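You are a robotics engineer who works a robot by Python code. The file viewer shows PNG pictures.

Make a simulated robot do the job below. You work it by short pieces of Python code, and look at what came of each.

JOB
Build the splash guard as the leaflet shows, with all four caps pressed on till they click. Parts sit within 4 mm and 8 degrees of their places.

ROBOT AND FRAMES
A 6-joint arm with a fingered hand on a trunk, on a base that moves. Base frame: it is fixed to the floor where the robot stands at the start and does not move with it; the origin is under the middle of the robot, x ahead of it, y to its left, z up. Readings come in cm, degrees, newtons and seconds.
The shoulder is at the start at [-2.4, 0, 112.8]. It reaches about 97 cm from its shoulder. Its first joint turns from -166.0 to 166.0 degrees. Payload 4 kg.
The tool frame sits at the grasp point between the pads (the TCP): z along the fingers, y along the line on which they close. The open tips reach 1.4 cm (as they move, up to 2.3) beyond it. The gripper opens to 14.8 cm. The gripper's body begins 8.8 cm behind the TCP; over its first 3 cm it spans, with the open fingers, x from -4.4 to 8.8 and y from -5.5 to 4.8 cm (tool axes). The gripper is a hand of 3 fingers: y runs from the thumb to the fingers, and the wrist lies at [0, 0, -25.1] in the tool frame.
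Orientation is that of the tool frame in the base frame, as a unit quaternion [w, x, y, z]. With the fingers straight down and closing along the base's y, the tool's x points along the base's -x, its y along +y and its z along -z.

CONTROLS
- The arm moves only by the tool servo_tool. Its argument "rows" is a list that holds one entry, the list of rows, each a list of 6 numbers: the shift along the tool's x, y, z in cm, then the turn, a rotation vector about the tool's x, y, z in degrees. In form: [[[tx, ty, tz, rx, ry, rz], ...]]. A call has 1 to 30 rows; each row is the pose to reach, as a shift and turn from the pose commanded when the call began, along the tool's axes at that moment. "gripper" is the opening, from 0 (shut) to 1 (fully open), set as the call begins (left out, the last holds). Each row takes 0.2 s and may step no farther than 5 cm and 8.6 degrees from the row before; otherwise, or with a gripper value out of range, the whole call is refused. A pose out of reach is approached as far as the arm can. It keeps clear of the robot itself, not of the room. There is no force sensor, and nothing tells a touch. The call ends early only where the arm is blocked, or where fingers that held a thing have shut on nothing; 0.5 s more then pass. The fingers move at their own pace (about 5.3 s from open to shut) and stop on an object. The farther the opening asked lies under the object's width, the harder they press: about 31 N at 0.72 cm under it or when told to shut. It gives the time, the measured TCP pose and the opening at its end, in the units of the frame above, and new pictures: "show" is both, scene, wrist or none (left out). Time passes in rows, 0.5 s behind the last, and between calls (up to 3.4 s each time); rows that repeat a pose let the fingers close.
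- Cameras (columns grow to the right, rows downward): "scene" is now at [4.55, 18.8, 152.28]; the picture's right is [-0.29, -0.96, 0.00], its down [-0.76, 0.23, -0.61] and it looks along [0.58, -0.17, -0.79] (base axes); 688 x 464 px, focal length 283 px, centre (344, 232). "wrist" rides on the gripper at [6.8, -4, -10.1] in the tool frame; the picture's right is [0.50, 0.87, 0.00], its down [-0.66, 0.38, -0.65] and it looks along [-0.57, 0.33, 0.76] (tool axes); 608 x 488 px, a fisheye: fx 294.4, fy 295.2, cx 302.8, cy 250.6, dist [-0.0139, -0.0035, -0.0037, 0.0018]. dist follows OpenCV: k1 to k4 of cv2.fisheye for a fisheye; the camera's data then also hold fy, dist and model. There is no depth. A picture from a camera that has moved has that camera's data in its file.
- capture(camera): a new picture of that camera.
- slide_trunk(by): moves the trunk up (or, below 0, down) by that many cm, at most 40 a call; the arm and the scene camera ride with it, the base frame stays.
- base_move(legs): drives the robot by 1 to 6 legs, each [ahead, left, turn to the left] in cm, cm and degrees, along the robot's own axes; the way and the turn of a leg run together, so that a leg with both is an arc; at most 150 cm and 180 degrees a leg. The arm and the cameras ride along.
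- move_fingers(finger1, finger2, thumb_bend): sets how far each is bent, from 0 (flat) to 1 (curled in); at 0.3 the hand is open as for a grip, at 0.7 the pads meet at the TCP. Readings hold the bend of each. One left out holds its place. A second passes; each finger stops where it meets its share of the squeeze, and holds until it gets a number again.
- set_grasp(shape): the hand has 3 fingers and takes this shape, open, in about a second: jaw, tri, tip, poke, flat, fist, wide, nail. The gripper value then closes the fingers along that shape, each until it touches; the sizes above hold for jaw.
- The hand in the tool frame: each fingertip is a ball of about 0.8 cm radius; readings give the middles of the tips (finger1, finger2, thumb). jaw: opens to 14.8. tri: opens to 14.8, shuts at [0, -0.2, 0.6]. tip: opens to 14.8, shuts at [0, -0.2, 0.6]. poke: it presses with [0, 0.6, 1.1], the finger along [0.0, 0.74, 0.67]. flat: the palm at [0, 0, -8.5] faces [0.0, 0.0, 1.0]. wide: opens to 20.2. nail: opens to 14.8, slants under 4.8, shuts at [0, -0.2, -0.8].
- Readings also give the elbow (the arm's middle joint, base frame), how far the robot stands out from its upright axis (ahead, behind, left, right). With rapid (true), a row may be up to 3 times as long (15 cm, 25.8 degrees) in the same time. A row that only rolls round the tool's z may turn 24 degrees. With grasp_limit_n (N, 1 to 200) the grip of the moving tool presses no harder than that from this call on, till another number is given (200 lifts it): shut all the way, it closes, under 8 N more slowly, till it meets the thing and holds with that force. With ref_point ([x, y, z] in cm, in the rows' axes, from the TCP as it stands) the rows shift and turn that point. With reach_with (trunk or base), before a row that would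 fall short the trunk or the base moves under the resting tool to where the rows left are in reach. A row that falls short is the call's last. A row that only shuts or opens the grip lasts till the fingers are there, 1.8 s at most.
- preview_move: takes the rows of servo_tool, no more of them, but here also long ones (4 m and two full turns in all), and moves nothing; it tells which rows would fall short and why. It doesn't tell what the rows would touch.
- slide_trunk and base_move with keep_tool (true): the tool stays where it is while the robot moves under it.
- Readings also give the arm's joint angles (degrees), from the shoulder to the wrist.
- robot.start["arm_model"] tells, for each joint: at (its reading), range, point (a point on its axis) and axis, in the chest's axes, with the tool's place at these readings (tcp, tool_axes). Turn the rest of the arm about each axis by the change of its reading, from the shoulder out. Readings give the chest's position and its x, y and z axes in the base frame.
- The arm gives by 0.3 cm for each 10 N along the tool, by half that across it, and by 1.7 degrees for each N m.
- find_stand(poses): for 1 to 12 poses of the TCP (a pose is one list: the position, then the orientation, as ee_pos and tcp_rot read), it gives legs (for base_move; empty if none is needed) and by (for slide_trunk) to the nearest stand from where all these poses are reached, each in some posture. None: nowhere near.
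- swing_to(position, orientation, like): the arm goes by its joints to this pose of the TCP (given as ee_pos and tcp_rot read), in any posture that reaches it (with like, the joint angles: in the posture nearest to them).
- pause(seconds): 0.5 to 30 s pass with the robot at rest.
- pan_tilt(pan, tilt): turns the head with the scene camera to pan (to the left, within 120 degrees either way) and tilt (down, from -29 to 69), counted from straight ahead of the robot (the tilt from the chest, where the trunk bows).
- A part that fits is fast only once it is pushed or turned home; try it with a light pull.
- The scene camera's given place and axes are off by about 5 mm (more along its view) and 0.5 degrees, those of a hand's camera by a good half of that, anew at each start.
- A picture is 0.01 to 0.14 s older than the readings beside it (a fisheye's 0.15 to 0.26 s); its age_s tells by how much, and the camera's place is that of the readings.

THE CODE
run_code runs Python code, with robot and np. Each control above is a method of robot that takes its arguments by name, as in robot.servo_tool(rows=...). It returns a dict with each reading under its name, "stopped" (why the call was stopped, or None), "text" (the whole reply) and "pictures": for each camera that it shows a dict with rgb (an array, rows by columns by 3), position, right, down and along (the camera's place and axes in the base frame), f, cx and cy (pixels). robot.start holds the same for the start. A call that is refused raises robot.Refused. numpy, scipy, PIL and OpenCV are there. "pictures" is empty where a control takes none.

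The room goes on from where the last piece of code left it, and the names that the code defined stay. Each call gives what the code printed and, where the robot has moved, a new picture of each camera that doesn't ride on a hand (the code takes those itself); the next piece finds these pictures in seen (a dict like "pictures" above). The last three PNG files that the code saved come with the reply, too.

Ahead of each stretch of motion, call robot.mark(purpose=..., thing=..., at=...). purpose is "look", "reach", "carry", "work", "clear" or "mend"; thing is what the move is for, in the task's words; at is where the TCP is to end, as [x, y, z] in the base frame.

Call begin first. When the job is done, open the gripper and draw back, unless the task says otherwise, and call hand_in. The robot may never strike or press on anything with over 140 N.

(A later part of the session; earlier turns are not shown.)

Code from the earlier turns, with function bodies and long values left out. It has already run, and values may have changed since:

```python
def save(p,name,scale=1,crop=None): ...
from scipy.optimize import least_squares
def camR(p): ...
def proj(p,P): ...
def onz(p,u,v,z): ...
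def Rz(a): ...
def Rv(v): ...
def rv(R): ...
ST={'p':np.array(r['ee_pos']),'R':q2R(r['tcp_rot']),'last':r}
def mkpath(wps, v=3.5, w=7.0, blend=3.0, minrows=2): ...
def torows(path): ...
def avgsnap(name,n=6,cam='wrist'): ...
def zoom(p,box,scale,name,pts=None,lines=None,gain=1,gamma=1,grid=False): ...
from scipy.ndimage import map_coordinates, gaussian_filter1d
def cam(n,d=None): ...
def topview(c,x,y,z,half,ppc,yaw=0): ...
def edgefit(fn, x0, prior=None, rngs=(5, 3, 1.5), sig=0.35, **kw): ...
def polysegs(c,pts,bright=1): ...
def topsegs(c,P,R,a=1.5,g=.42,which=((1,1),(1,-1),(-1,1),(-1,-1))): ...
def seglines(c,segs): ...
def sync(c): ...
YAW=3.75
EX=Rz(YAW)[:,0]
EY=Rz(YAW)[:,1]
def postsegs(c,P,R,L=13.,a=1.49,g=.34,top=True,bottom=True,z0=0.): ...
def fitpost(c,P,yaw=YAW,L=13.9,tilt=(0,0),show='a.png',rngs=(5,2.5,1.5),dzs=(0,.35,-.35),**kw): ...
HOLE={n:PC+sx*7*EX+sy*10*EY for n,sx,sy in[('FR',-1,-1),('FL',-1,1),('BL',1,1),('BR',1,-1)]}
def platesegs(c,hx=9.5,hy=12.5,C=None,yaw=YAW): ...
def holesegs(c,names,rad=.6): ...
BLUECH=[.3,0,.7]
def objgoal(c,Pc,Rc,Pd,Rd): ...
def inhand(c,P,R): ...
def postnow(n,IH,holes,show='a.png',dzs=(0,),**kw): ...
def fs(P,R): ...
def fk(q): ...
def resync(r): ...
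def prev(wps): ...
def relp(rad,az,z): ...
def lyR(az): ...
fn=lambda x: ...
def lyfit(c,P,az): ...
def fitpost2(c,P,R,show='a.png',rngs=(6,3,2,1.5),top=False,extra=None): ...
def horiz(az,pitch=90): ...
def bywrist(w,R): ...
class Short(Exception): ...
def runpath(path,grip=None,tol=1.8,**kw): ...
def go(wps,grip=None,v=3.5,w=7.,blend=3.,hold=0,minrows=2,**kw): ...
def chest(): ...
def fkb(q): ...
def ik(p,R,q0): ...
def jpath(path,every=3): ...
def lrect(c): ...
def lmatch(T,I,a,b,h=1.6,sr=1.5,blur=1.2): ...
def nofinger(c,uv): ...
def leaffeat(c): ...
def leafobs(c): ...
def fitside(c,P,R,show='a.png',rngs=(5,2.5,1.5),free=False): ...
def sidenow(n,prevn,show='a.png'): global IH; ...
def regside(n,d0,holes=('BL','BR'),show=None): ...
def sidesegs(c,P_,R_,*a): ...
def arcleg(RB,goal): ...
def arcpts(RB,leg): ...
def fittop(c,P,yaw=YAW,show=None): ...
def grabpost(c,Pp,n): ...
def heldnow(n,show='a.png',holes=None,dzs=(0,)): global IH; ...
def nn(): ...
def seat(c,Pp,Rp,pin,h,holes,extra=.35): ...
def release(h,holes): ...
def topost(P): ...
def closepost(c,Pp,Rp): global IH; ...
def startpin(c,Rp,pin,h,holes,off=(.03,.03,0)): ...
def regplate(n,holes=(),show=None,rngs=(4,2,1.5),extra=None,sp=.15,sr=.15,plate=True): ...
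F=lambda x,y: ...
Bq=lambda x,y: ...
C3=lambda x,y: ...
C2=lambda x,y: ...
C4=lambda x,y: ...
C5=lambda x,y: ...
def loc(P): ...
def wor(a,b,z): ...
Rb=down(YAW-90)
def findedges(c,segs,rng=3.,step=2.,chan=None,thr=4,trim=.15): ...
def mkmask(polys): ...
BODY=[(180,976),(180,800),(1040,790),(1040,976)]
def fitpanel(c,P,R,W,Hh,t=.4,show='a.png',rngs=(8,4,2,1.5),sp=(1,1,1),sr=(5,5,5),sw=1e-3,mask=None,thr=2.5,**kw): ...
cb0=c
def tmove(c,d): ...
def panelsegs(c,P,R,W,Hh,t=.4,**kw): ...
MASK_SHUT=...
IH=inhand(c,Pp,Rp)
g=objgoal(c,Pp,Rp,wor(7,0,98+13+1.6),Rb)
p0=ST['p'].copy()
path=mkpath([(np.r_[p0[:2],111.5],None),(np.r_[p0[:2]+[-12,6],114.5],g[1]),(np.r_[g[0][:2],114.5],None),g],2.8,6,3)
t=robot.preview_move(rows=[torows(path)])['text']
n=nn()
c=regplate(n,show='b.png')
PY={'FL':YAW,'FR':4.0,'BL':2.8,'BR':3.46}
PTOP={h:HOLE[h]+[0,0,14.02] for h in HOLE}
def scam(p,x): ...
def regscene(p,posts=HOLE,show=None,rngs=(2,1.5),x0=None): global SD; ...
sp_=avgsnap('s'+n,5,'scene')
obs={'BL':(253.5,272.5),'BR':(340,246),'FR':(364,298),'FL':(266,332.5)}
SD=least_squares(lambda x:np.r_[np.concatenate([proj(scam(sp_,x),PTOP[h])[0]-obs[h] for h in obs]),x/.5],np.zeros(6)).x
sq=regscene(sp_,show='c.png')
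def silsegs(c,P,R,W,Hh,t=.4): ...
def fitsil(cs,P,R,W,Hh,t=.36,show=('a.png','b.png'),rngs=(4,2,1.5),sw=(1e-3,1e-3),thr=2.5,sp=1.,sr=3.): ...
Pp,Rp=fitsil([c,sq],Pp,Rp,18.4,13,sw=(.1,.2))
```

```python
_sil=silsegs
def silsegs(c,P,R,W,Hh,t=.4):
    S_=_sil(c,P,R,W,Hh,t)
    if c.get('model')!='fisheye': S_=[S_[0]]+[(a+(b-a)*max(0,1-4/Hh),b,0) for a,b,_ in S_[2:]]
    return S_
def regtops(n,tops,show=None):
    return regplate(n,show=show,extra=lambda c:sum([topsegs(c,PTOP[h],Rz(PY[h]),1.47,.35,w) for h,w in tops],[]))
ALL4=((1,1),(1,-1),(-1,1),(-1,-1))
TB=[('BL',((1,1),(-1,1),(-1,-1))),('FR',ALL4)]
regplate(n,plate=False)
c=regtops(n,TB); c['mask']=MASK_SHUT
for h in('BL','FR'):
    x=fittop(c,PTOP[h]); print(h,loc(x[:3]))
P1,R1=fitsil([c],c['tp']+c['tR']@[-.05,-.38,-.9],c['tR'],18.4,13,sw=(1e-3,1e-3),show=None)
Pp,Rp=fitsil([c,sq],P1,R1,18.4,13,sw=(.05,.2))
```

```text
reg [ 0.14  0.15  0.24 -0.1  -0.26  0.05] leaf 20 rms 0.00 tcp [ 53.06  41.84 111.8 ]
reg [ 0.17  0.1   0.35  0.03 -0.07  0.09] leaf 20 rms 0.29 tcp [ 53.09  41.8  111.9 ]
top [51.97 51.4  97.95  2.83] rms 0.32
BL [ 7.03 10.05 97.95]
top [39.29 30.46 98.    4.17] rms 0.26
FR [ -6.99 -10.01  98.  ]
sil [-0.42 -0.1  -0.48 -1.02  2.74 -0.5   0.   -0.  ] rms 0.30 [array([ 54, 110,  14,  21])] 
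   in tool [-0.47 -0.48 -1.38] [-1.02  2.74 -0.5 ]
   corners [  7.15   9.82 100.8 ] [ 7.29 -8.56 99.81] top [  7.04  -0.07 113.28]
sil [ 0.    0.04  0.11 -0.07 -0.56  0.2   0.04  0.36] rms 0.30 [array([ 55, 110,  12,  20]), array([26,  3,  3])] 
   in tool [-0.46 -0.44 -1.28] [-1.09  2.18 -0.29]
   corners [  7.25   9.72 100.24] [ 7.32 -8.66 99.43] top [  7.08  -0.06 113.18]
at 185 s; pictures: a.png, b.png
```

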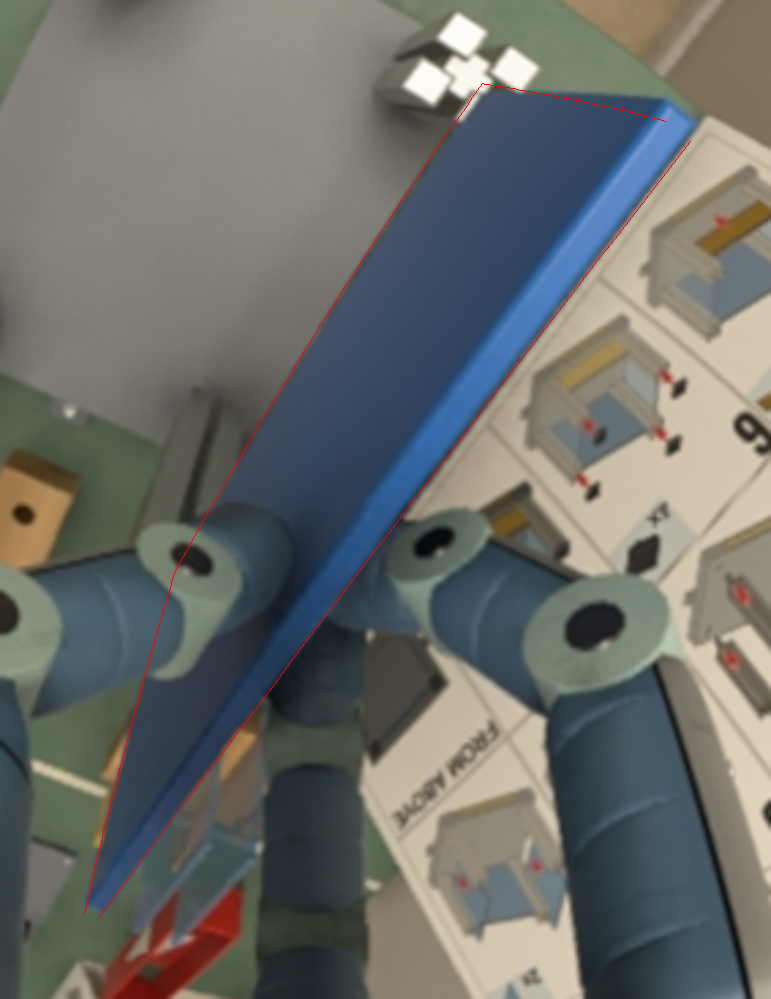

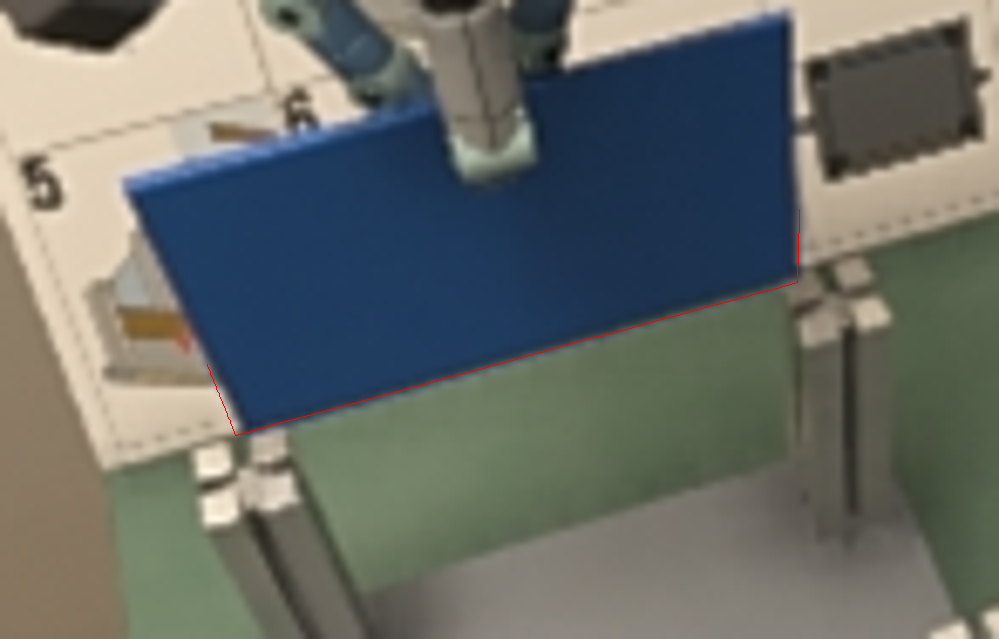

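```python
def withpol(c,S_,inside):
    q=proj(c,inside)[0]; o=[]
    for a,b,_ in S_:
        m=(a+b)/2; u=proj(c,[m,m+(b-a)*.01,m+(np.array(inside)-m)*.01]); d=u[1]-u[0]; o.append((a,b,np.sign(np.array([-d[1],d[0]])@(u[2]-u[0]))))
    return o
def findedges(c,segs,rng=3.,step=2.,chan=None,thr=4,trim=.15):
    a=c['rgb'].astype(float); out=[]; ts=np.arange(-rng-1,rng+1.01,.25); mask=c.get('mask')
    if chan is None: a=a.mean(2)[...,None]
    elif not isinstance(chan,str): a=(chan(a) if callable(chan) else a@np.array(chan,float))[...,None]
    for i,(A,B,pol) in enumerate(segs):
        A=np.array(A,float);B=np.array(B,float); L=np.linalg.norm(np.diff(proj(c,[A,B]),axis=0)); n=max(2,int(L*(1-2*trim)/step))
        ss=np.linspace(trim,1-trim,n) if L>12 else np.linspace(max(trim,.3),1-max(trim,.3),n)
        Q=proj(c,A+(B-A)*ss[:,None]); D=proj(c,A+(B-A)*(ss[:,None]+.01))-Q; D/=np.linalg.norm(D,axis=1)[:,None]; N=np.c_[-D[:,1],D[:,0]]
        P=Q[:,None,None]+np.array([-.7,0,.7])[None,:,None,None]*D[:,None,None]+ts[None,None,:,None]*N[:,None,None]-.5
        pr=np.stack([map_coordinates(a[...,k],[P[...,1],P[...,0]],order=1,mode='nearest').mean(1) for k in range(a.shape[2])],-1)
        G_=gaussian_filter1d(pr,2.5,axis=1,order=1,mode='nearest')*4
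        SC=np.linalg.norm(G_,axis=2)/np.sqrt(a.shape[2]) if (pol==0 or a.shape[2]>1) else G_[...,0]*pol
        for s,q,nn_,sc in zip(ss,Q,N,SC):
            if not(2<q[0]<a.shape[1]-2 and 2<q[1]<a.shape[0]-2) or (c.get('model')=='fisheye' and np.hypot(q[0]-303,q[1]-251)>318): continue
            if mask is not None and mask[int(q[1]),int(q[0])]: continue
            j=np.argmax(sc[4:-4])+4
            if sc[j]<thr or sc[j]<sc[j-1] or sc[j]<sc[j+1]: continue
            t=ts[j]+.25*.5*(sc[j-1]-sc[j+1])/(sc[j-1]-2*sc[j]+sc[j+1]-1e-9)
            out.append((i,s,q+t*nn_,nn_,sc[j]))
    return out
def fitsil(cs,P,R,W,Hh,t=.36,show=('a.png','b.png'),rngs=(5,2.5,1.5),sw=(1e-3,1e-3),thr=4,sp=1.,sr=3.,chan=(-1,0,1)):
    def pose(x): return np.array(P)+R@x[:3],R@Rv(x[3:6])
    def fn(x):
        P_,R_=pose(x); return [(c,withpol(c,silsegs(c,P_,R_,W+x[6],Hh+x[7],t),P_+R_[:,2]*Hh/2),chan) for c in cs]
    x,sd,rms,E=edgefit(fn,np.zeros(8),prior=lambda x:x/np.r_[np.ones(3)*sp,np.ones(3)*sr,sw],rngs=rngs,thr=thr,trim=.04,step=3)
    P_,R_=pose(x); c=cs[0]; print('sil',x,'rms %.2f'%rms,[np.bincount(e[0]) for e in E if e is not None],'\n   in tool',c['tR'].T@(P_-c['tp']),rv(c['tR'].T@R_))
    print('   corners',loc(P_+R_@[W/2,0,Hh+x[7]]),loc(P_+R_@[-W/2,0,Hh+x[7]]),'top',loc(P_))
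    for m,nm in zip(fn(x),show or ()):
        L=[proj(m[0],np.linspace(s[0],s[1],40)) for s in m[1]]; uv=np.vstack(L); lo=np.maximum(uv.min(0)-30,0).astype(int);hi=(uv.max(0)+30).astype(int)
        zoom(m[0],(*lo,*hi),min(8,1000/(hi-lo).max()),nm,lines=L)
    return P_,R_
P1,R1=fitsil([c],c['tp']+c['tR']@[-.05,-.38,-.9],c['tR'],18.4,13,sw=(1e-3,1e-3),show=None)
Pp,Rp=fitsil([c,sq],P1,R1,18.4,13,sw=(.05,.2))
```

```text
sil [ 0.05  0.01 -0.18 -0.98 -0.31  0.44 -0.    0.  ] rms 0.19 [array([ 54, 112,  22,  20])] 
   in tool [-0.   -0.37 -1.08] [-0.98 -0.31  0.44]
   corners [ 7.41  9.6  99.99] [ 7.25 -8.8  99.97] top [  7.15   0.39 112.98]
sil [-0.01 -0.02 -0.06 -0.25  0.12 -0.04 -0.02  0.31] rms 0.19 [array([ 54, 112,  22,  21]), array([26,  3,  3])] 
   in tool [-0.01 -0.39 -1.14] [-1.23 -0.19  0.4 ]
   corners [ 7.44  9.62 99.76] [ 7.29 -8.78 99.7 ] top [  7.13   0.39 113.04]
at 185 s; pictures: a.png, b.png
```

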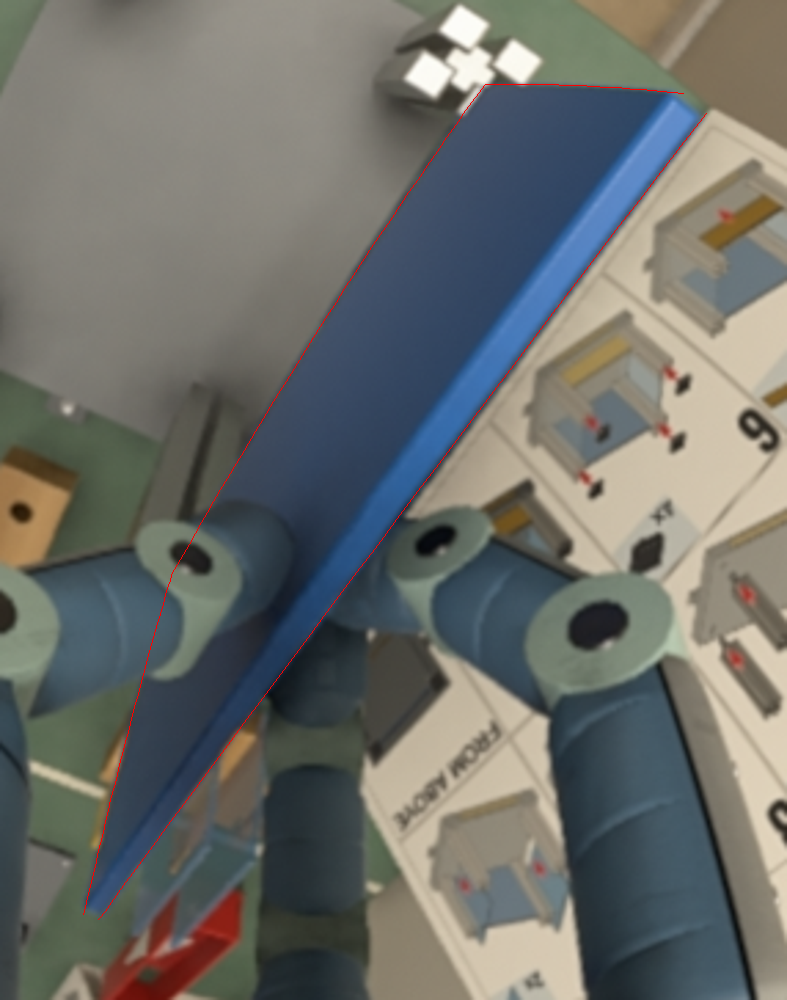

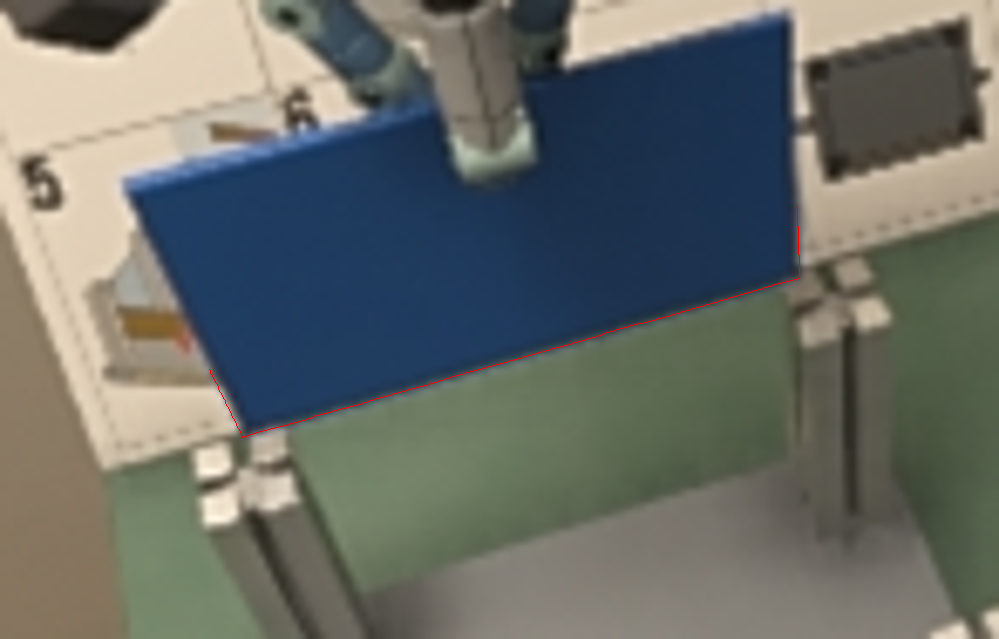

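```python
PW,PH=18.4,13.3; IH=inhand(c,Pp,Rp)
def panelnow(tops,show=('a.png','b.png'),posts=HOLE,**kw):
    global IH,n
    n=nn(); avgsnap(n,3); c=regtops(n,tops); c['mask']=MASK_SHUT
    sq=regscene(avgsnap('s'+n,4,'scene'),posts)
    P,R=fitsil([c,sq],c['tp']+c['tR']@IH[0],c['tR']@IH[1],PW,PH,show=show,**kw); IH=inhand(c,P,R)
    return c,P,R,P+R[:,2]*PH
r=go([objgoal(c,Pp+Rp[:,2]*PH,Rp,wor(7.01,.02,98.5),Rb)],v=.6,w=1)
c,Pp,Rp,bot=panelnow(TB)
```

```text
t 185.6 ee [52.98, 41.06, 110.34] err [ 0.08 -0.16 -0.16] roterr [ 0.35  0.03 -0.2 ] grip 0.58 tips [[0.61, 0.46, 0.37], [-0.51, 0.37, 0.54], [0.0, -1.24, 0.63]] stopped None
reg [ 0.06  0.24  0.13  0.12 -0.15  0.09] leaf 20 rms 0.26 tcp [ 53.    41.32 110.53]
scene [ 0.03 -0.96 -0.45  0.11 -0.61  0.29] rms 0.19
sil [-0.05 -0.03 -0.1   0.06 -0.04 -0.12 -0.   -0.  ] rms 0.20 [array([ 54, 112,  22,  21]), array([25,  3,  3])] 
   in tool [-0.06 -0.43 -1.23] [-1.17 -0.23  0.28]
   corners [ 6.96  9.12 98.51] [ 7.03 -9.28 98.44] top [  7.    -0.13 111.77]
at 186 s; pictures: scene, a.png, b.png
```

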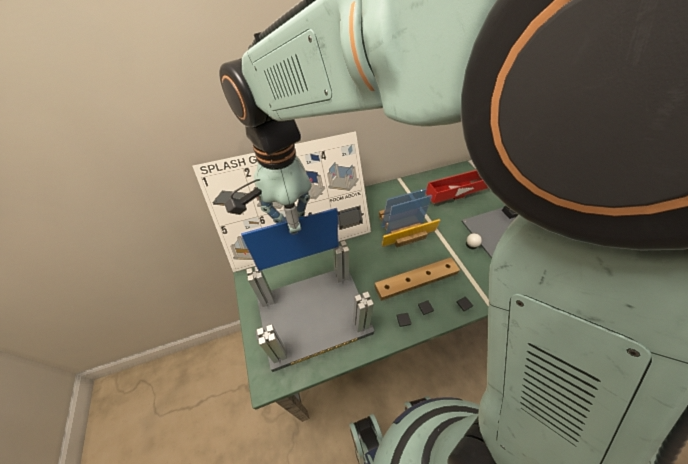

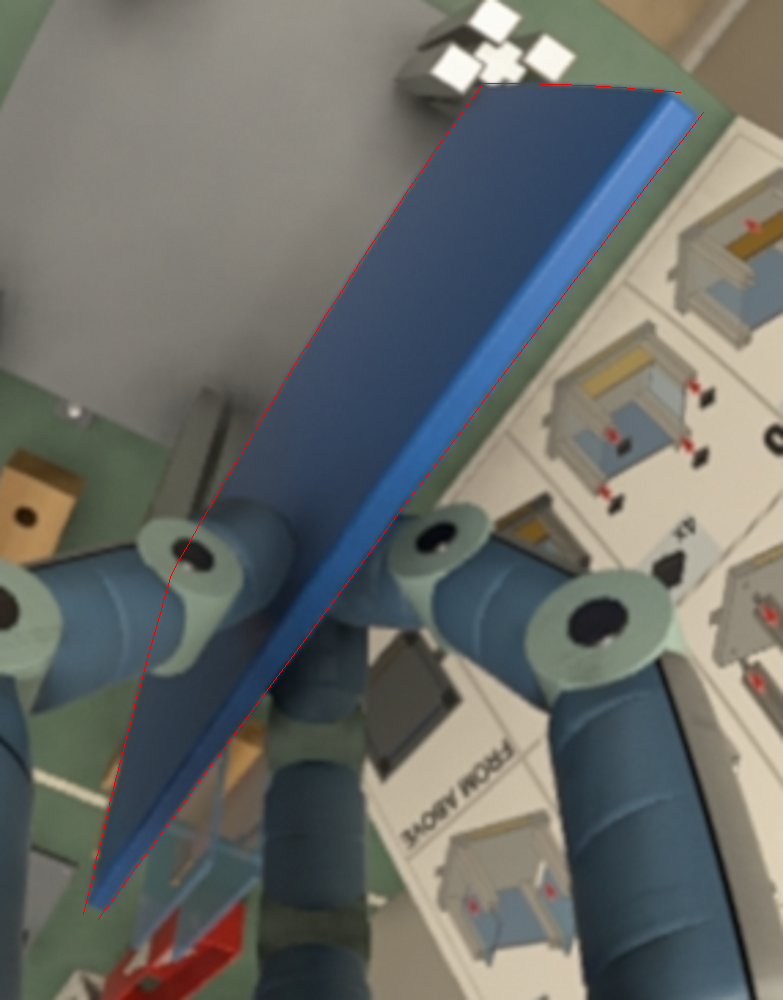

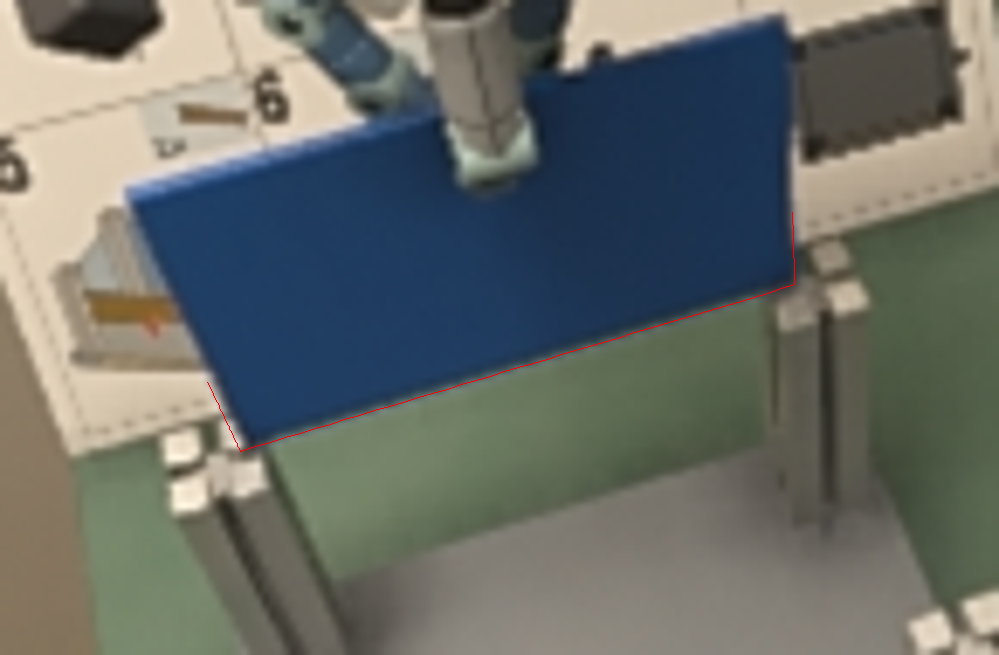

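```python
a=ST['p']+.12*EY
r=go([(a-[0,0,.1],None),(a-[0,0,1.1],None)],v=.35,blend=.05)
c,Pp,Rp,bot=panelnow(TB)
```

```text
t 186.9 ee [52.85, 41.23, 109.33] err [-0.04 -0.11 -0.07] roterr [ 0.35  0.03 -0.2 ] grip 0.58 tips [[0.61, 0.46, 0.37], [-0.51, 0.37, 0.54], [0.0, -1.24, 0.63]] stopped None
reg [ 0.19  0.14  0.05  0.1  -0.14  0.08] leaf 20 rms 0.27 tcp [ 53.    41.39 109.41]
scene [ 0.01 -0.98 -0.47  0.13 -0.63  0.29] rms 0.20
sil [ 0.02  0.02  0.05  0.24 -0.04  0.16 -0.   -0.  ] rms 0.19 [array([ 54, 112,  22,  21]), array([25,  3,  3])] 
   in tool [-0.04 -0.41 -1.19] [-0.93 -0.27  0.44]
   corners [ 6.96  9.18 97.32] [ 6.96 -9.22 97.28] top [  7.03  -0.05 110.6 ]
at 187 s; pictures: scene, a.png, b.png
```

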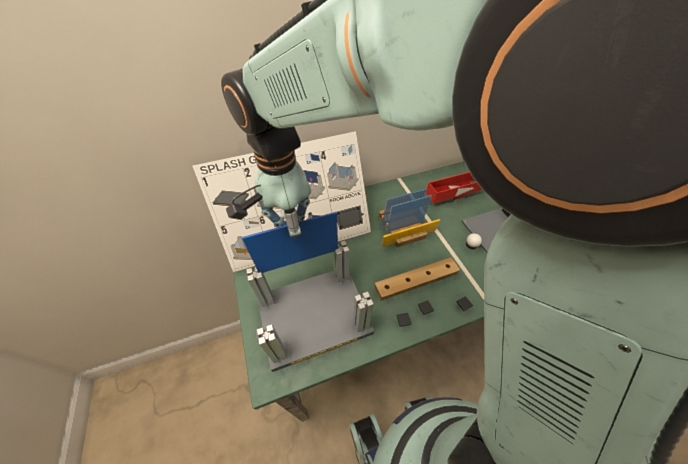

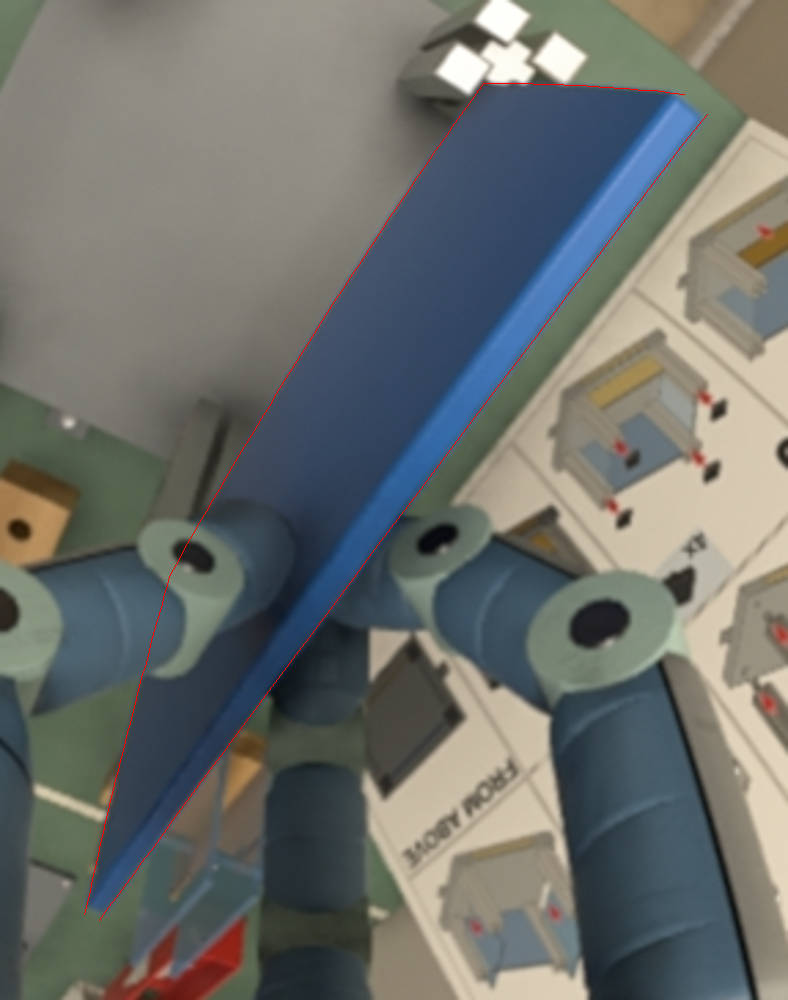

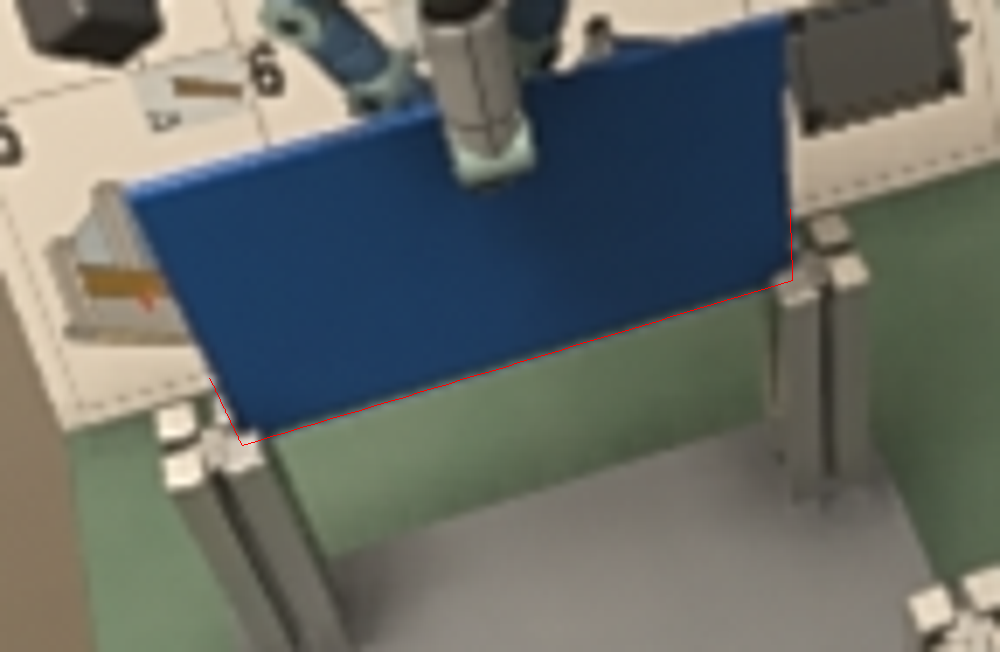

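```python
IH0=IH
r=go([(ST['p']+.05*EY+.03*EX-[0,0,1.2],None)],v=.4)
c,Pp,Rp,bot=panelnow(TB)
```

```text
t 188.2 ee [53.04, 41.38, 108.05] err [ 0.12 -0.01 -0.15] roterr [ 0.35  0.03 -0.2 ] grip 0.58 tips [[0.61, 0.46, 0.37], [-0.51, 0.37, 0.54], [0.0, -1.24, 0.63]] stopped None
reg [ 0.13  0.08  0.14  0.12 -0.14  0.08] leaf 22 rms 0.30 tcp [ 53.09  41.48 108.25]
scene [ 0.   -0.98 -0.48  0.14 -0.64  0.29] rms 0.21
sil [ 0.02  0.03  0.04  0.61 -0.07  0.09 -0.   -0.  ] rms 0.19 [array([ 55, 112,  23,  20]), array([25,  2,  2])] 
   in tool [-0.02 -0.37 -1.15] [-0.32 -0.34  0.53]
   corners [ 6.96  9.28 96.12] [ 6.93 -9.12 96.1 ] top [  7.15   0.06 109.41]
at 188 s; pictures: scene, a.png, b.png
```

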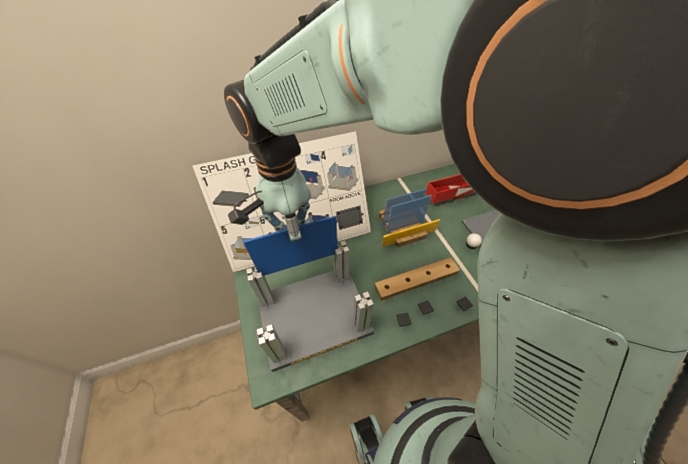

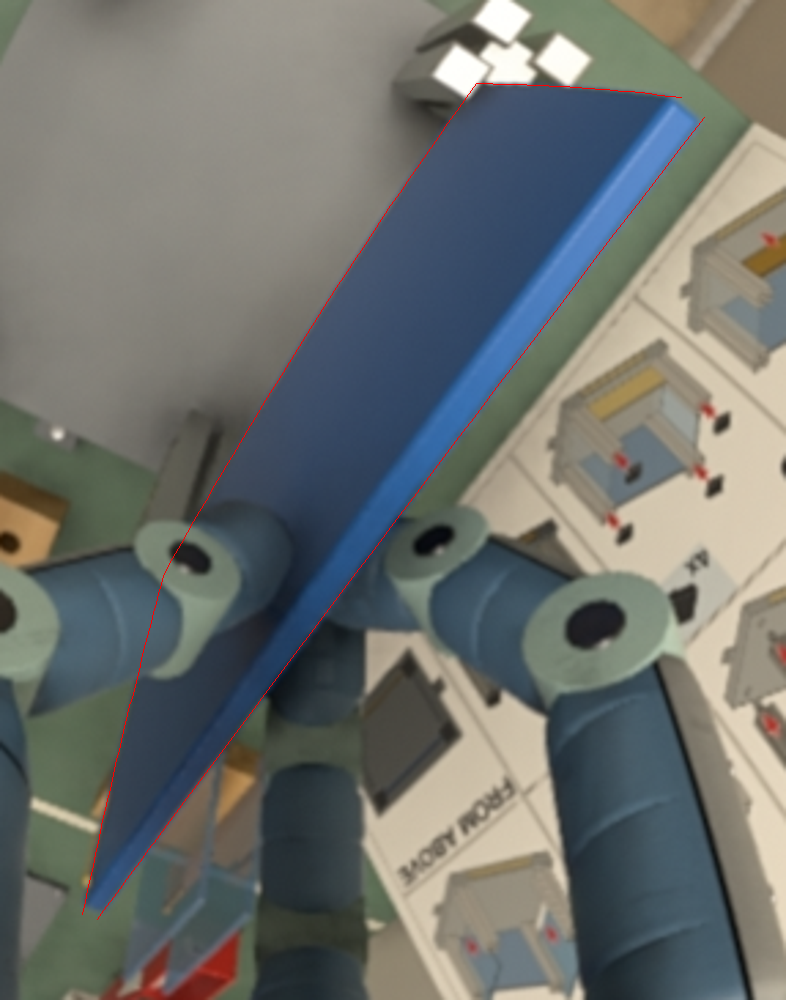

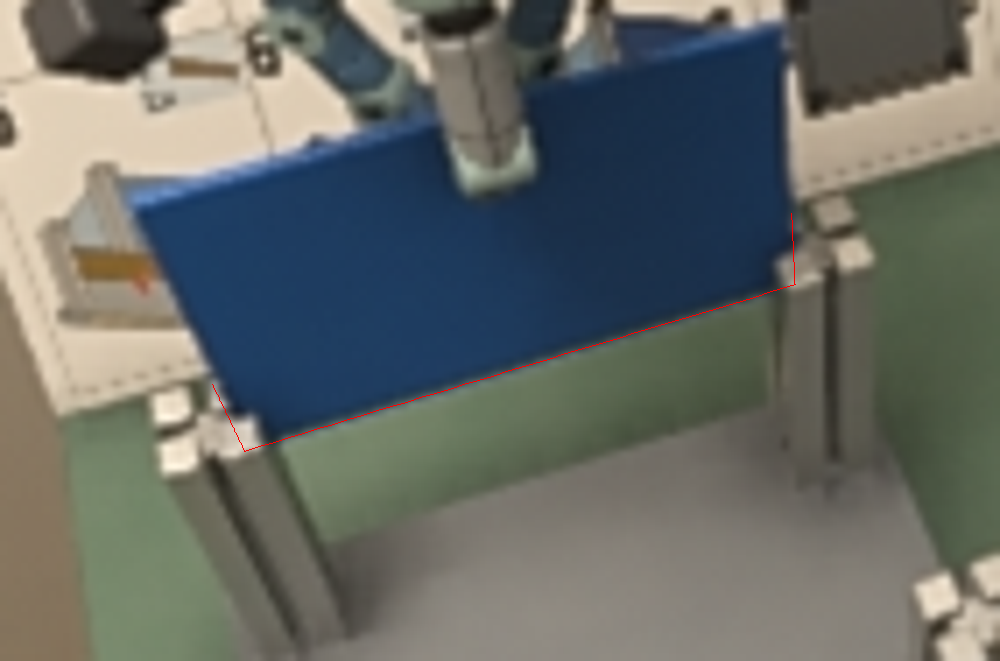

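```python
a=ST['p']-.14*EX-.05*EY
r=go([(a-[0,0,1.5],None),(a-[0,0,12.3],None)],v=1.1,blend=.5)
c,Pp,Rp,bot=panelnow([('FR',ALL4)],posts=['FL','FR']); save(c,'c.png',2)
```

```text
t 191.0 ee [52.9, 41.21, 96.16] err [ 0.12 -0.12  0.26] roterr [ 0.27 -0.05 -0.2 ] grip 0.59 tips [[0.61, 0.46, 0.37], [-0.51, 0.37, 0.54], [0.0, -1.24, 0.63]] stopped None
reg [0.06 0.16 0.2  0.06 0.09 0.03] leaf 19 rms 0.27 tcp [52.93 41.44 96.33]
scene [-0.01 -0.93 -0.51  0.1  -0.66  0.3 ] rms 0.23
sil [ 0.44 -0.05 -0.06 -1.02  0.07 -0.18 -0.   -0.  ] rms 0.16 [array([ 52, 115,  15,   2]), array([20,  0,  2])] 
   in tool [ 0.42 -0.42 -1.21] [-1.34 -0.27  0.35]
   corners [ 6.93  9.69 84.27] [ 6.94 -8.71 84.24] top [ 6.94  0.47 97.55]
at 191 s; pictures: scene, a.png, b.png, c.png
```

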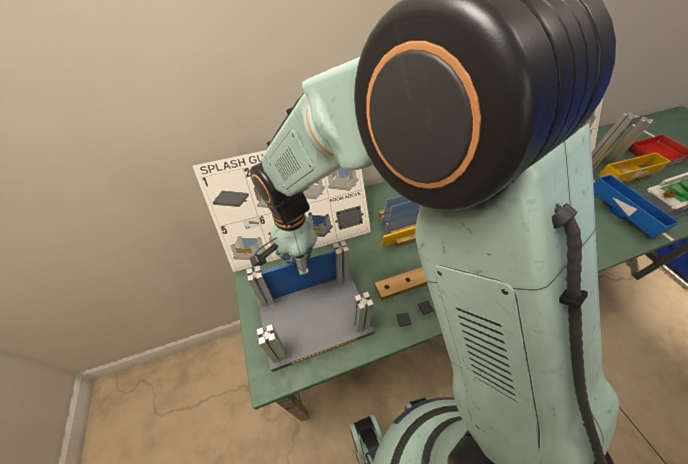

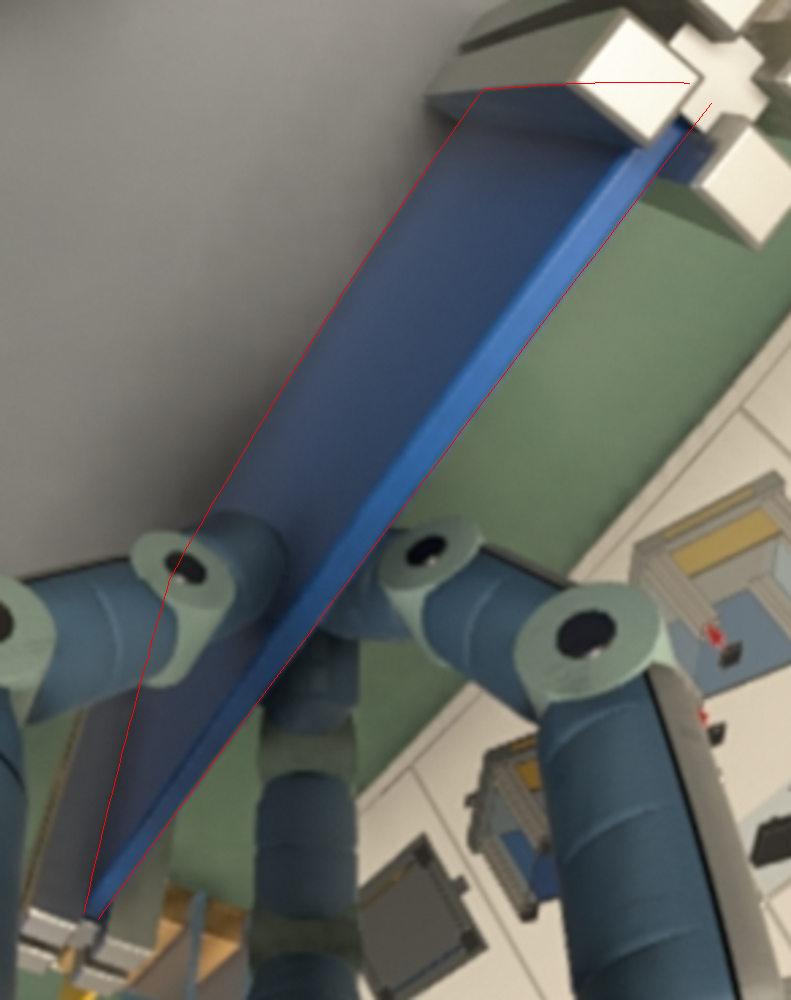

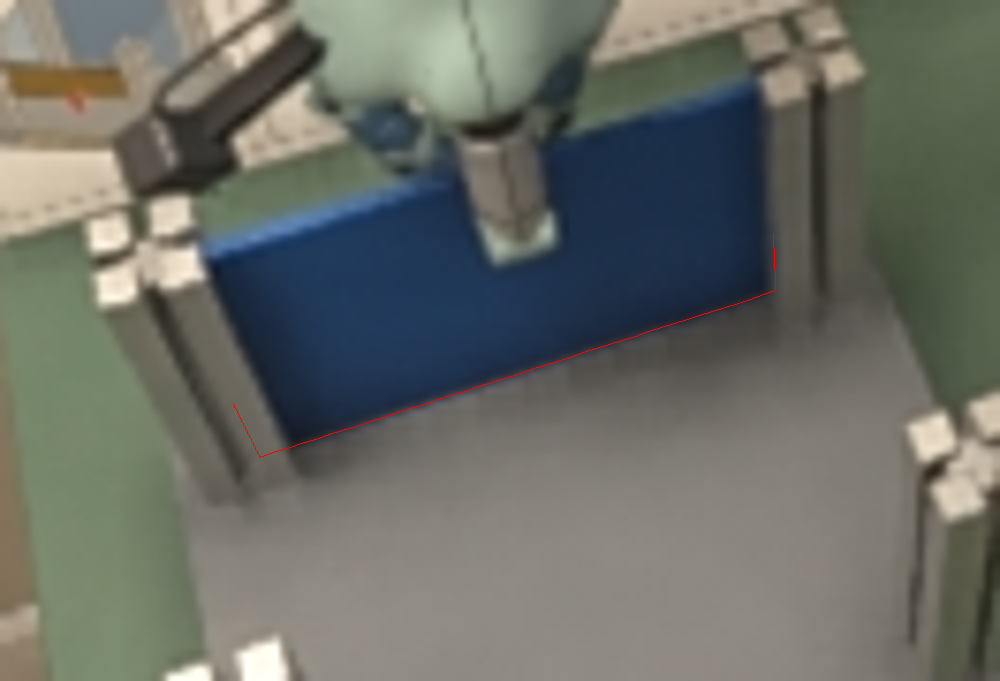

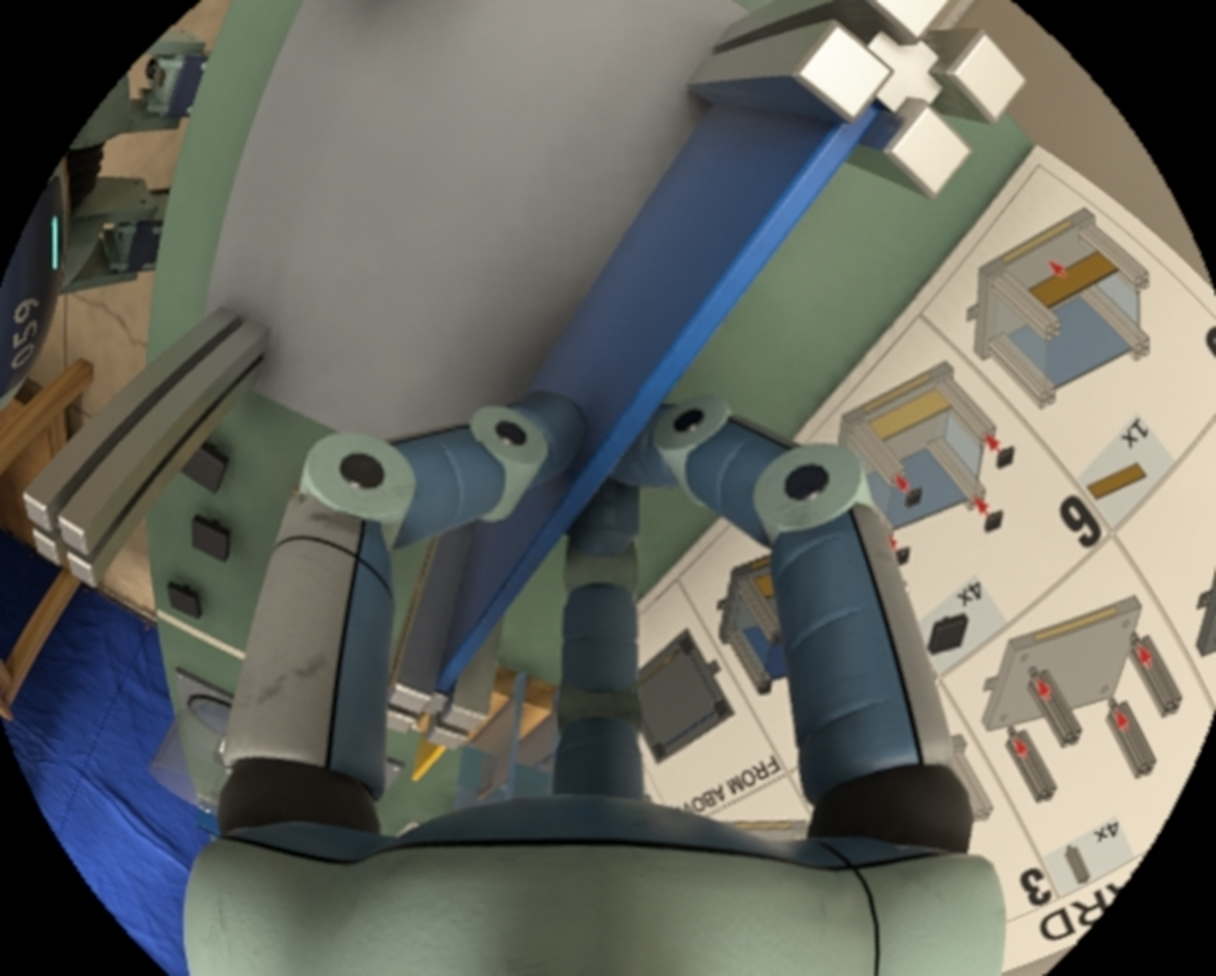

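```python
for uv in[(574,97),(424,395),(430,38),(295,415)]: print(loc(onz(cb0,uv[0]/2,uv[1]/2,95.25)))
for uv in[(286,362),(372,100)]: print(loc(onz(cb0,uv[0]/2,uv[1]/2,87.25)))
robot.mark(purpose='clear',thing='blue back panel',at=(ST['p']+[0,0,6]).tolist())
r=runpath([(ST['p'],ST['R'])],grip=.18)
n=nn(); avgsnap(n,3); cblue=regtops(n,[('FR',ALL4)]); save(cblue,'b.png',2)
G=wor(20.15+.5,-34.4,97.6)
robot.mark(purpose='reach',thing='first clear side panel',at=[G[0],G[1],94.5])
r=go([(np.r_[ST['p'][:2],103],None),(np.r_[G[:2],103]+5*EY-2*EX,Rb),(G+[0,0,2],None),(G,None)],v=3.2,blend=3)
n=nn(); avgsnap(n,3); c=cam(n); save(c,'a.png',2)
```

```text
[ 20.16 -28.2   95.25]
[ 20.24 -36.65  95.25]
[ 16.72 -28.27  95.25]
[ 16.84 -39.13  95.25]
[ 13.45 -43.51  87.25]
[ 13.35 -31.53  87.25]
t 192.2 ee [52.75, 41.26, 95.72] err [-0.03 -0.07 -0.18] roterr [ 0.27  0.11 -0.2 ] grip 2.72 tips [[1.78, 1.09, 0.53], [-1.73, 1.15, 0.6], [0.06, -2.11, 0.6]] stopped None
reg [ 0.2   0.2  -0.09  0.1   0.02 -0.02] leaf 18 rms 0.29 tcp [52.96 41.43 95.73]
t 195.9 ee [68.23, 7.71, 97.37] err [-0.24 -0.22 -0.23] roterr [ 0.23  0.41 -0.19] grip 2.72 tips [[1.78, 1.09, 0.53], [-1.73, 1.15, 0.6], [0.06, -2.11, 0.6]] stopped None
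at 196 s; pictures: scene, b.png, a.png
```

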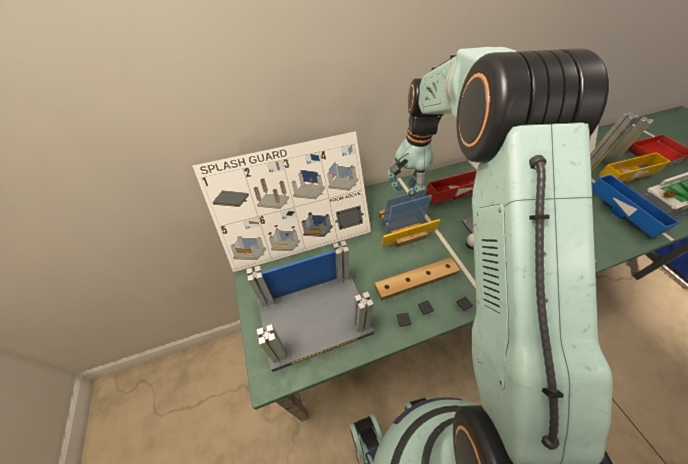

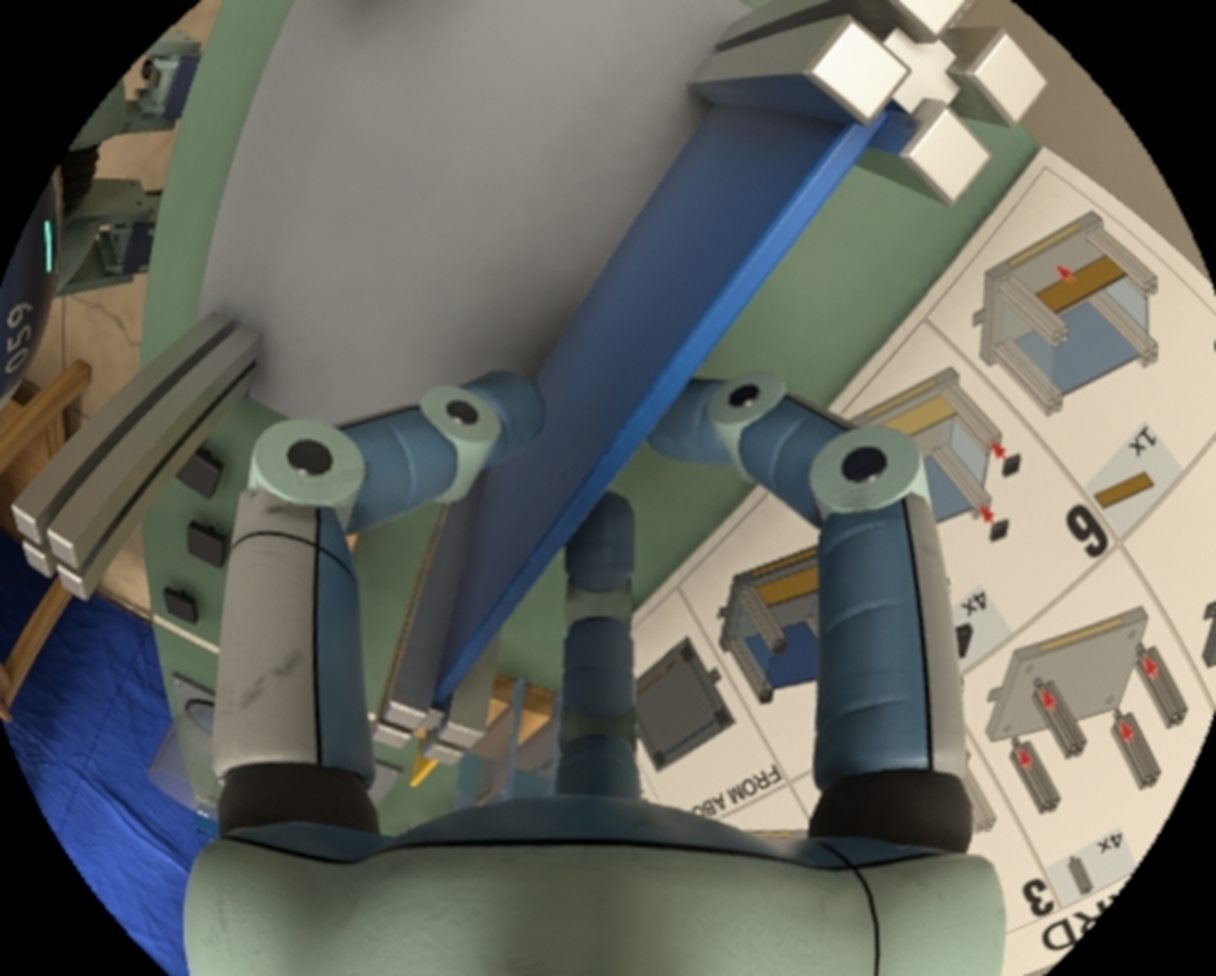

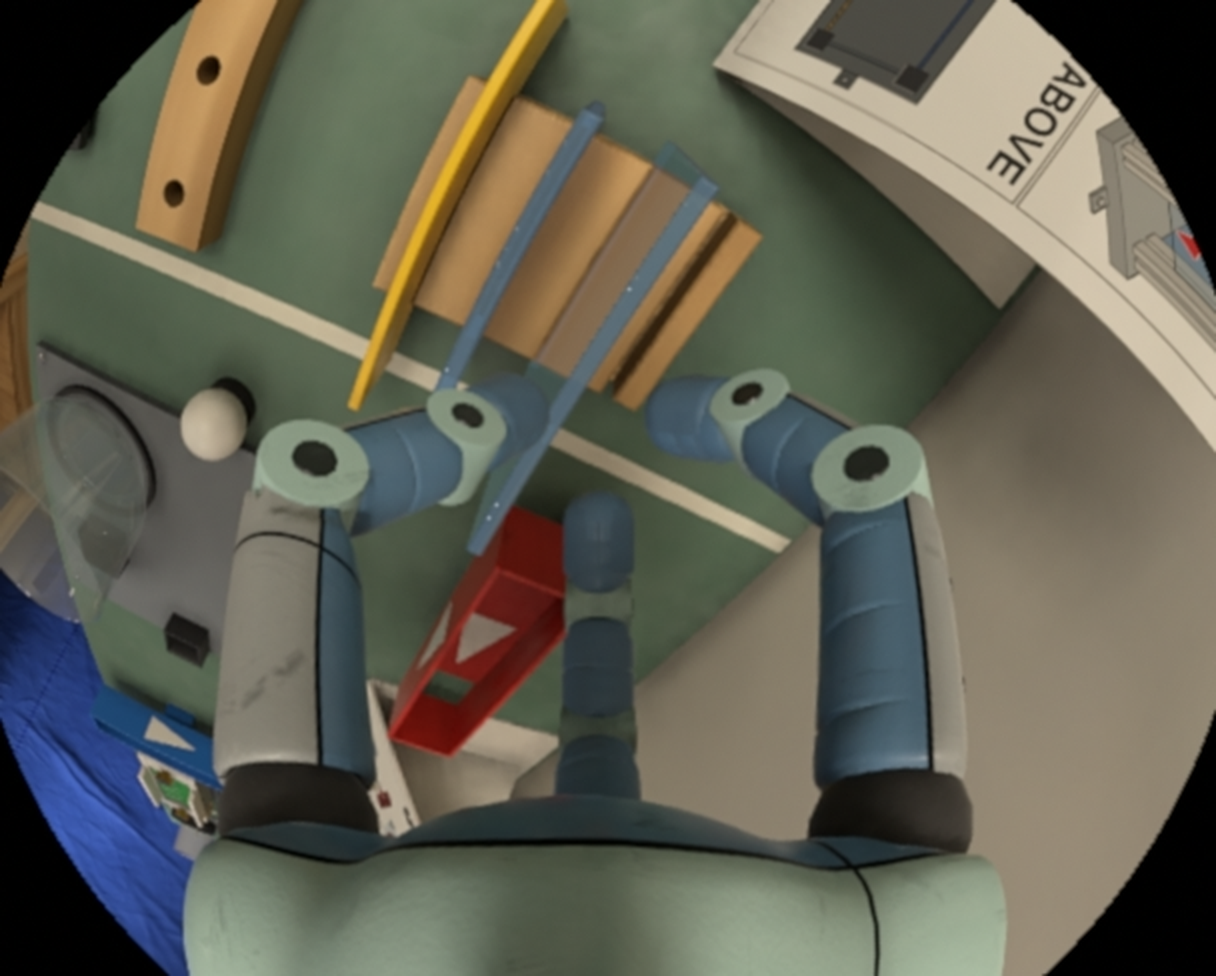

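```python
def topline(c,a,b,W):
    A=onz(c,a[0]/2,a[1]/2,c['position'][2]-10);B=onz(c,b[0]/2,b[1]/2,c['position'][2]-10); k=W/np.linalg.norm(A-B); o=c['position']
    A=o+(A-o)*k;B=o+(B-o)*k; print(loc(A),loc(B),'tool',c['tR'].T@(A-c['tp']),c['tR'].T@(B-c['tp'])); return c['tR'].T@((A+B)/2-c['tp'])
t=topline(c,(710,183),(476,552),12.4); print(t)
assert abs(t[2]-2.2)<.5 and abs(t[1]+.5)<.6
d=np.array([t[0],t[1]+.45,t[2]+.8])
r=go([(tmove(c,d*[1,1,.15]),None),(tmove(c,d),None)],v=.9,blend=.2)
n=nn(); avgsnap(n,3); c=cam(n); zoom(c,(130,0,500,380),2.6,'a.png')
```

```text
[ 19.47 -28.31  95.08] [ 19.5  -40.71  95.08] tool [ 6.24 -0.91  2.35] [-6.16 -0.85  2.29]
[ 0.04 -0.88  2.32]
t 197.3 ee [67.83, 8.05, 94.35] err [-0.18  0.1  -0.14] roterr [ 0.15  0.33 -0.1 ] grip 2.72 tips [[1.78, 1.09, 0.53], [-1.73, 1.15, 0.6], [0.06, -2.11, 0.6]] stopped None
at 197 s; pictures: scene, a.png
```

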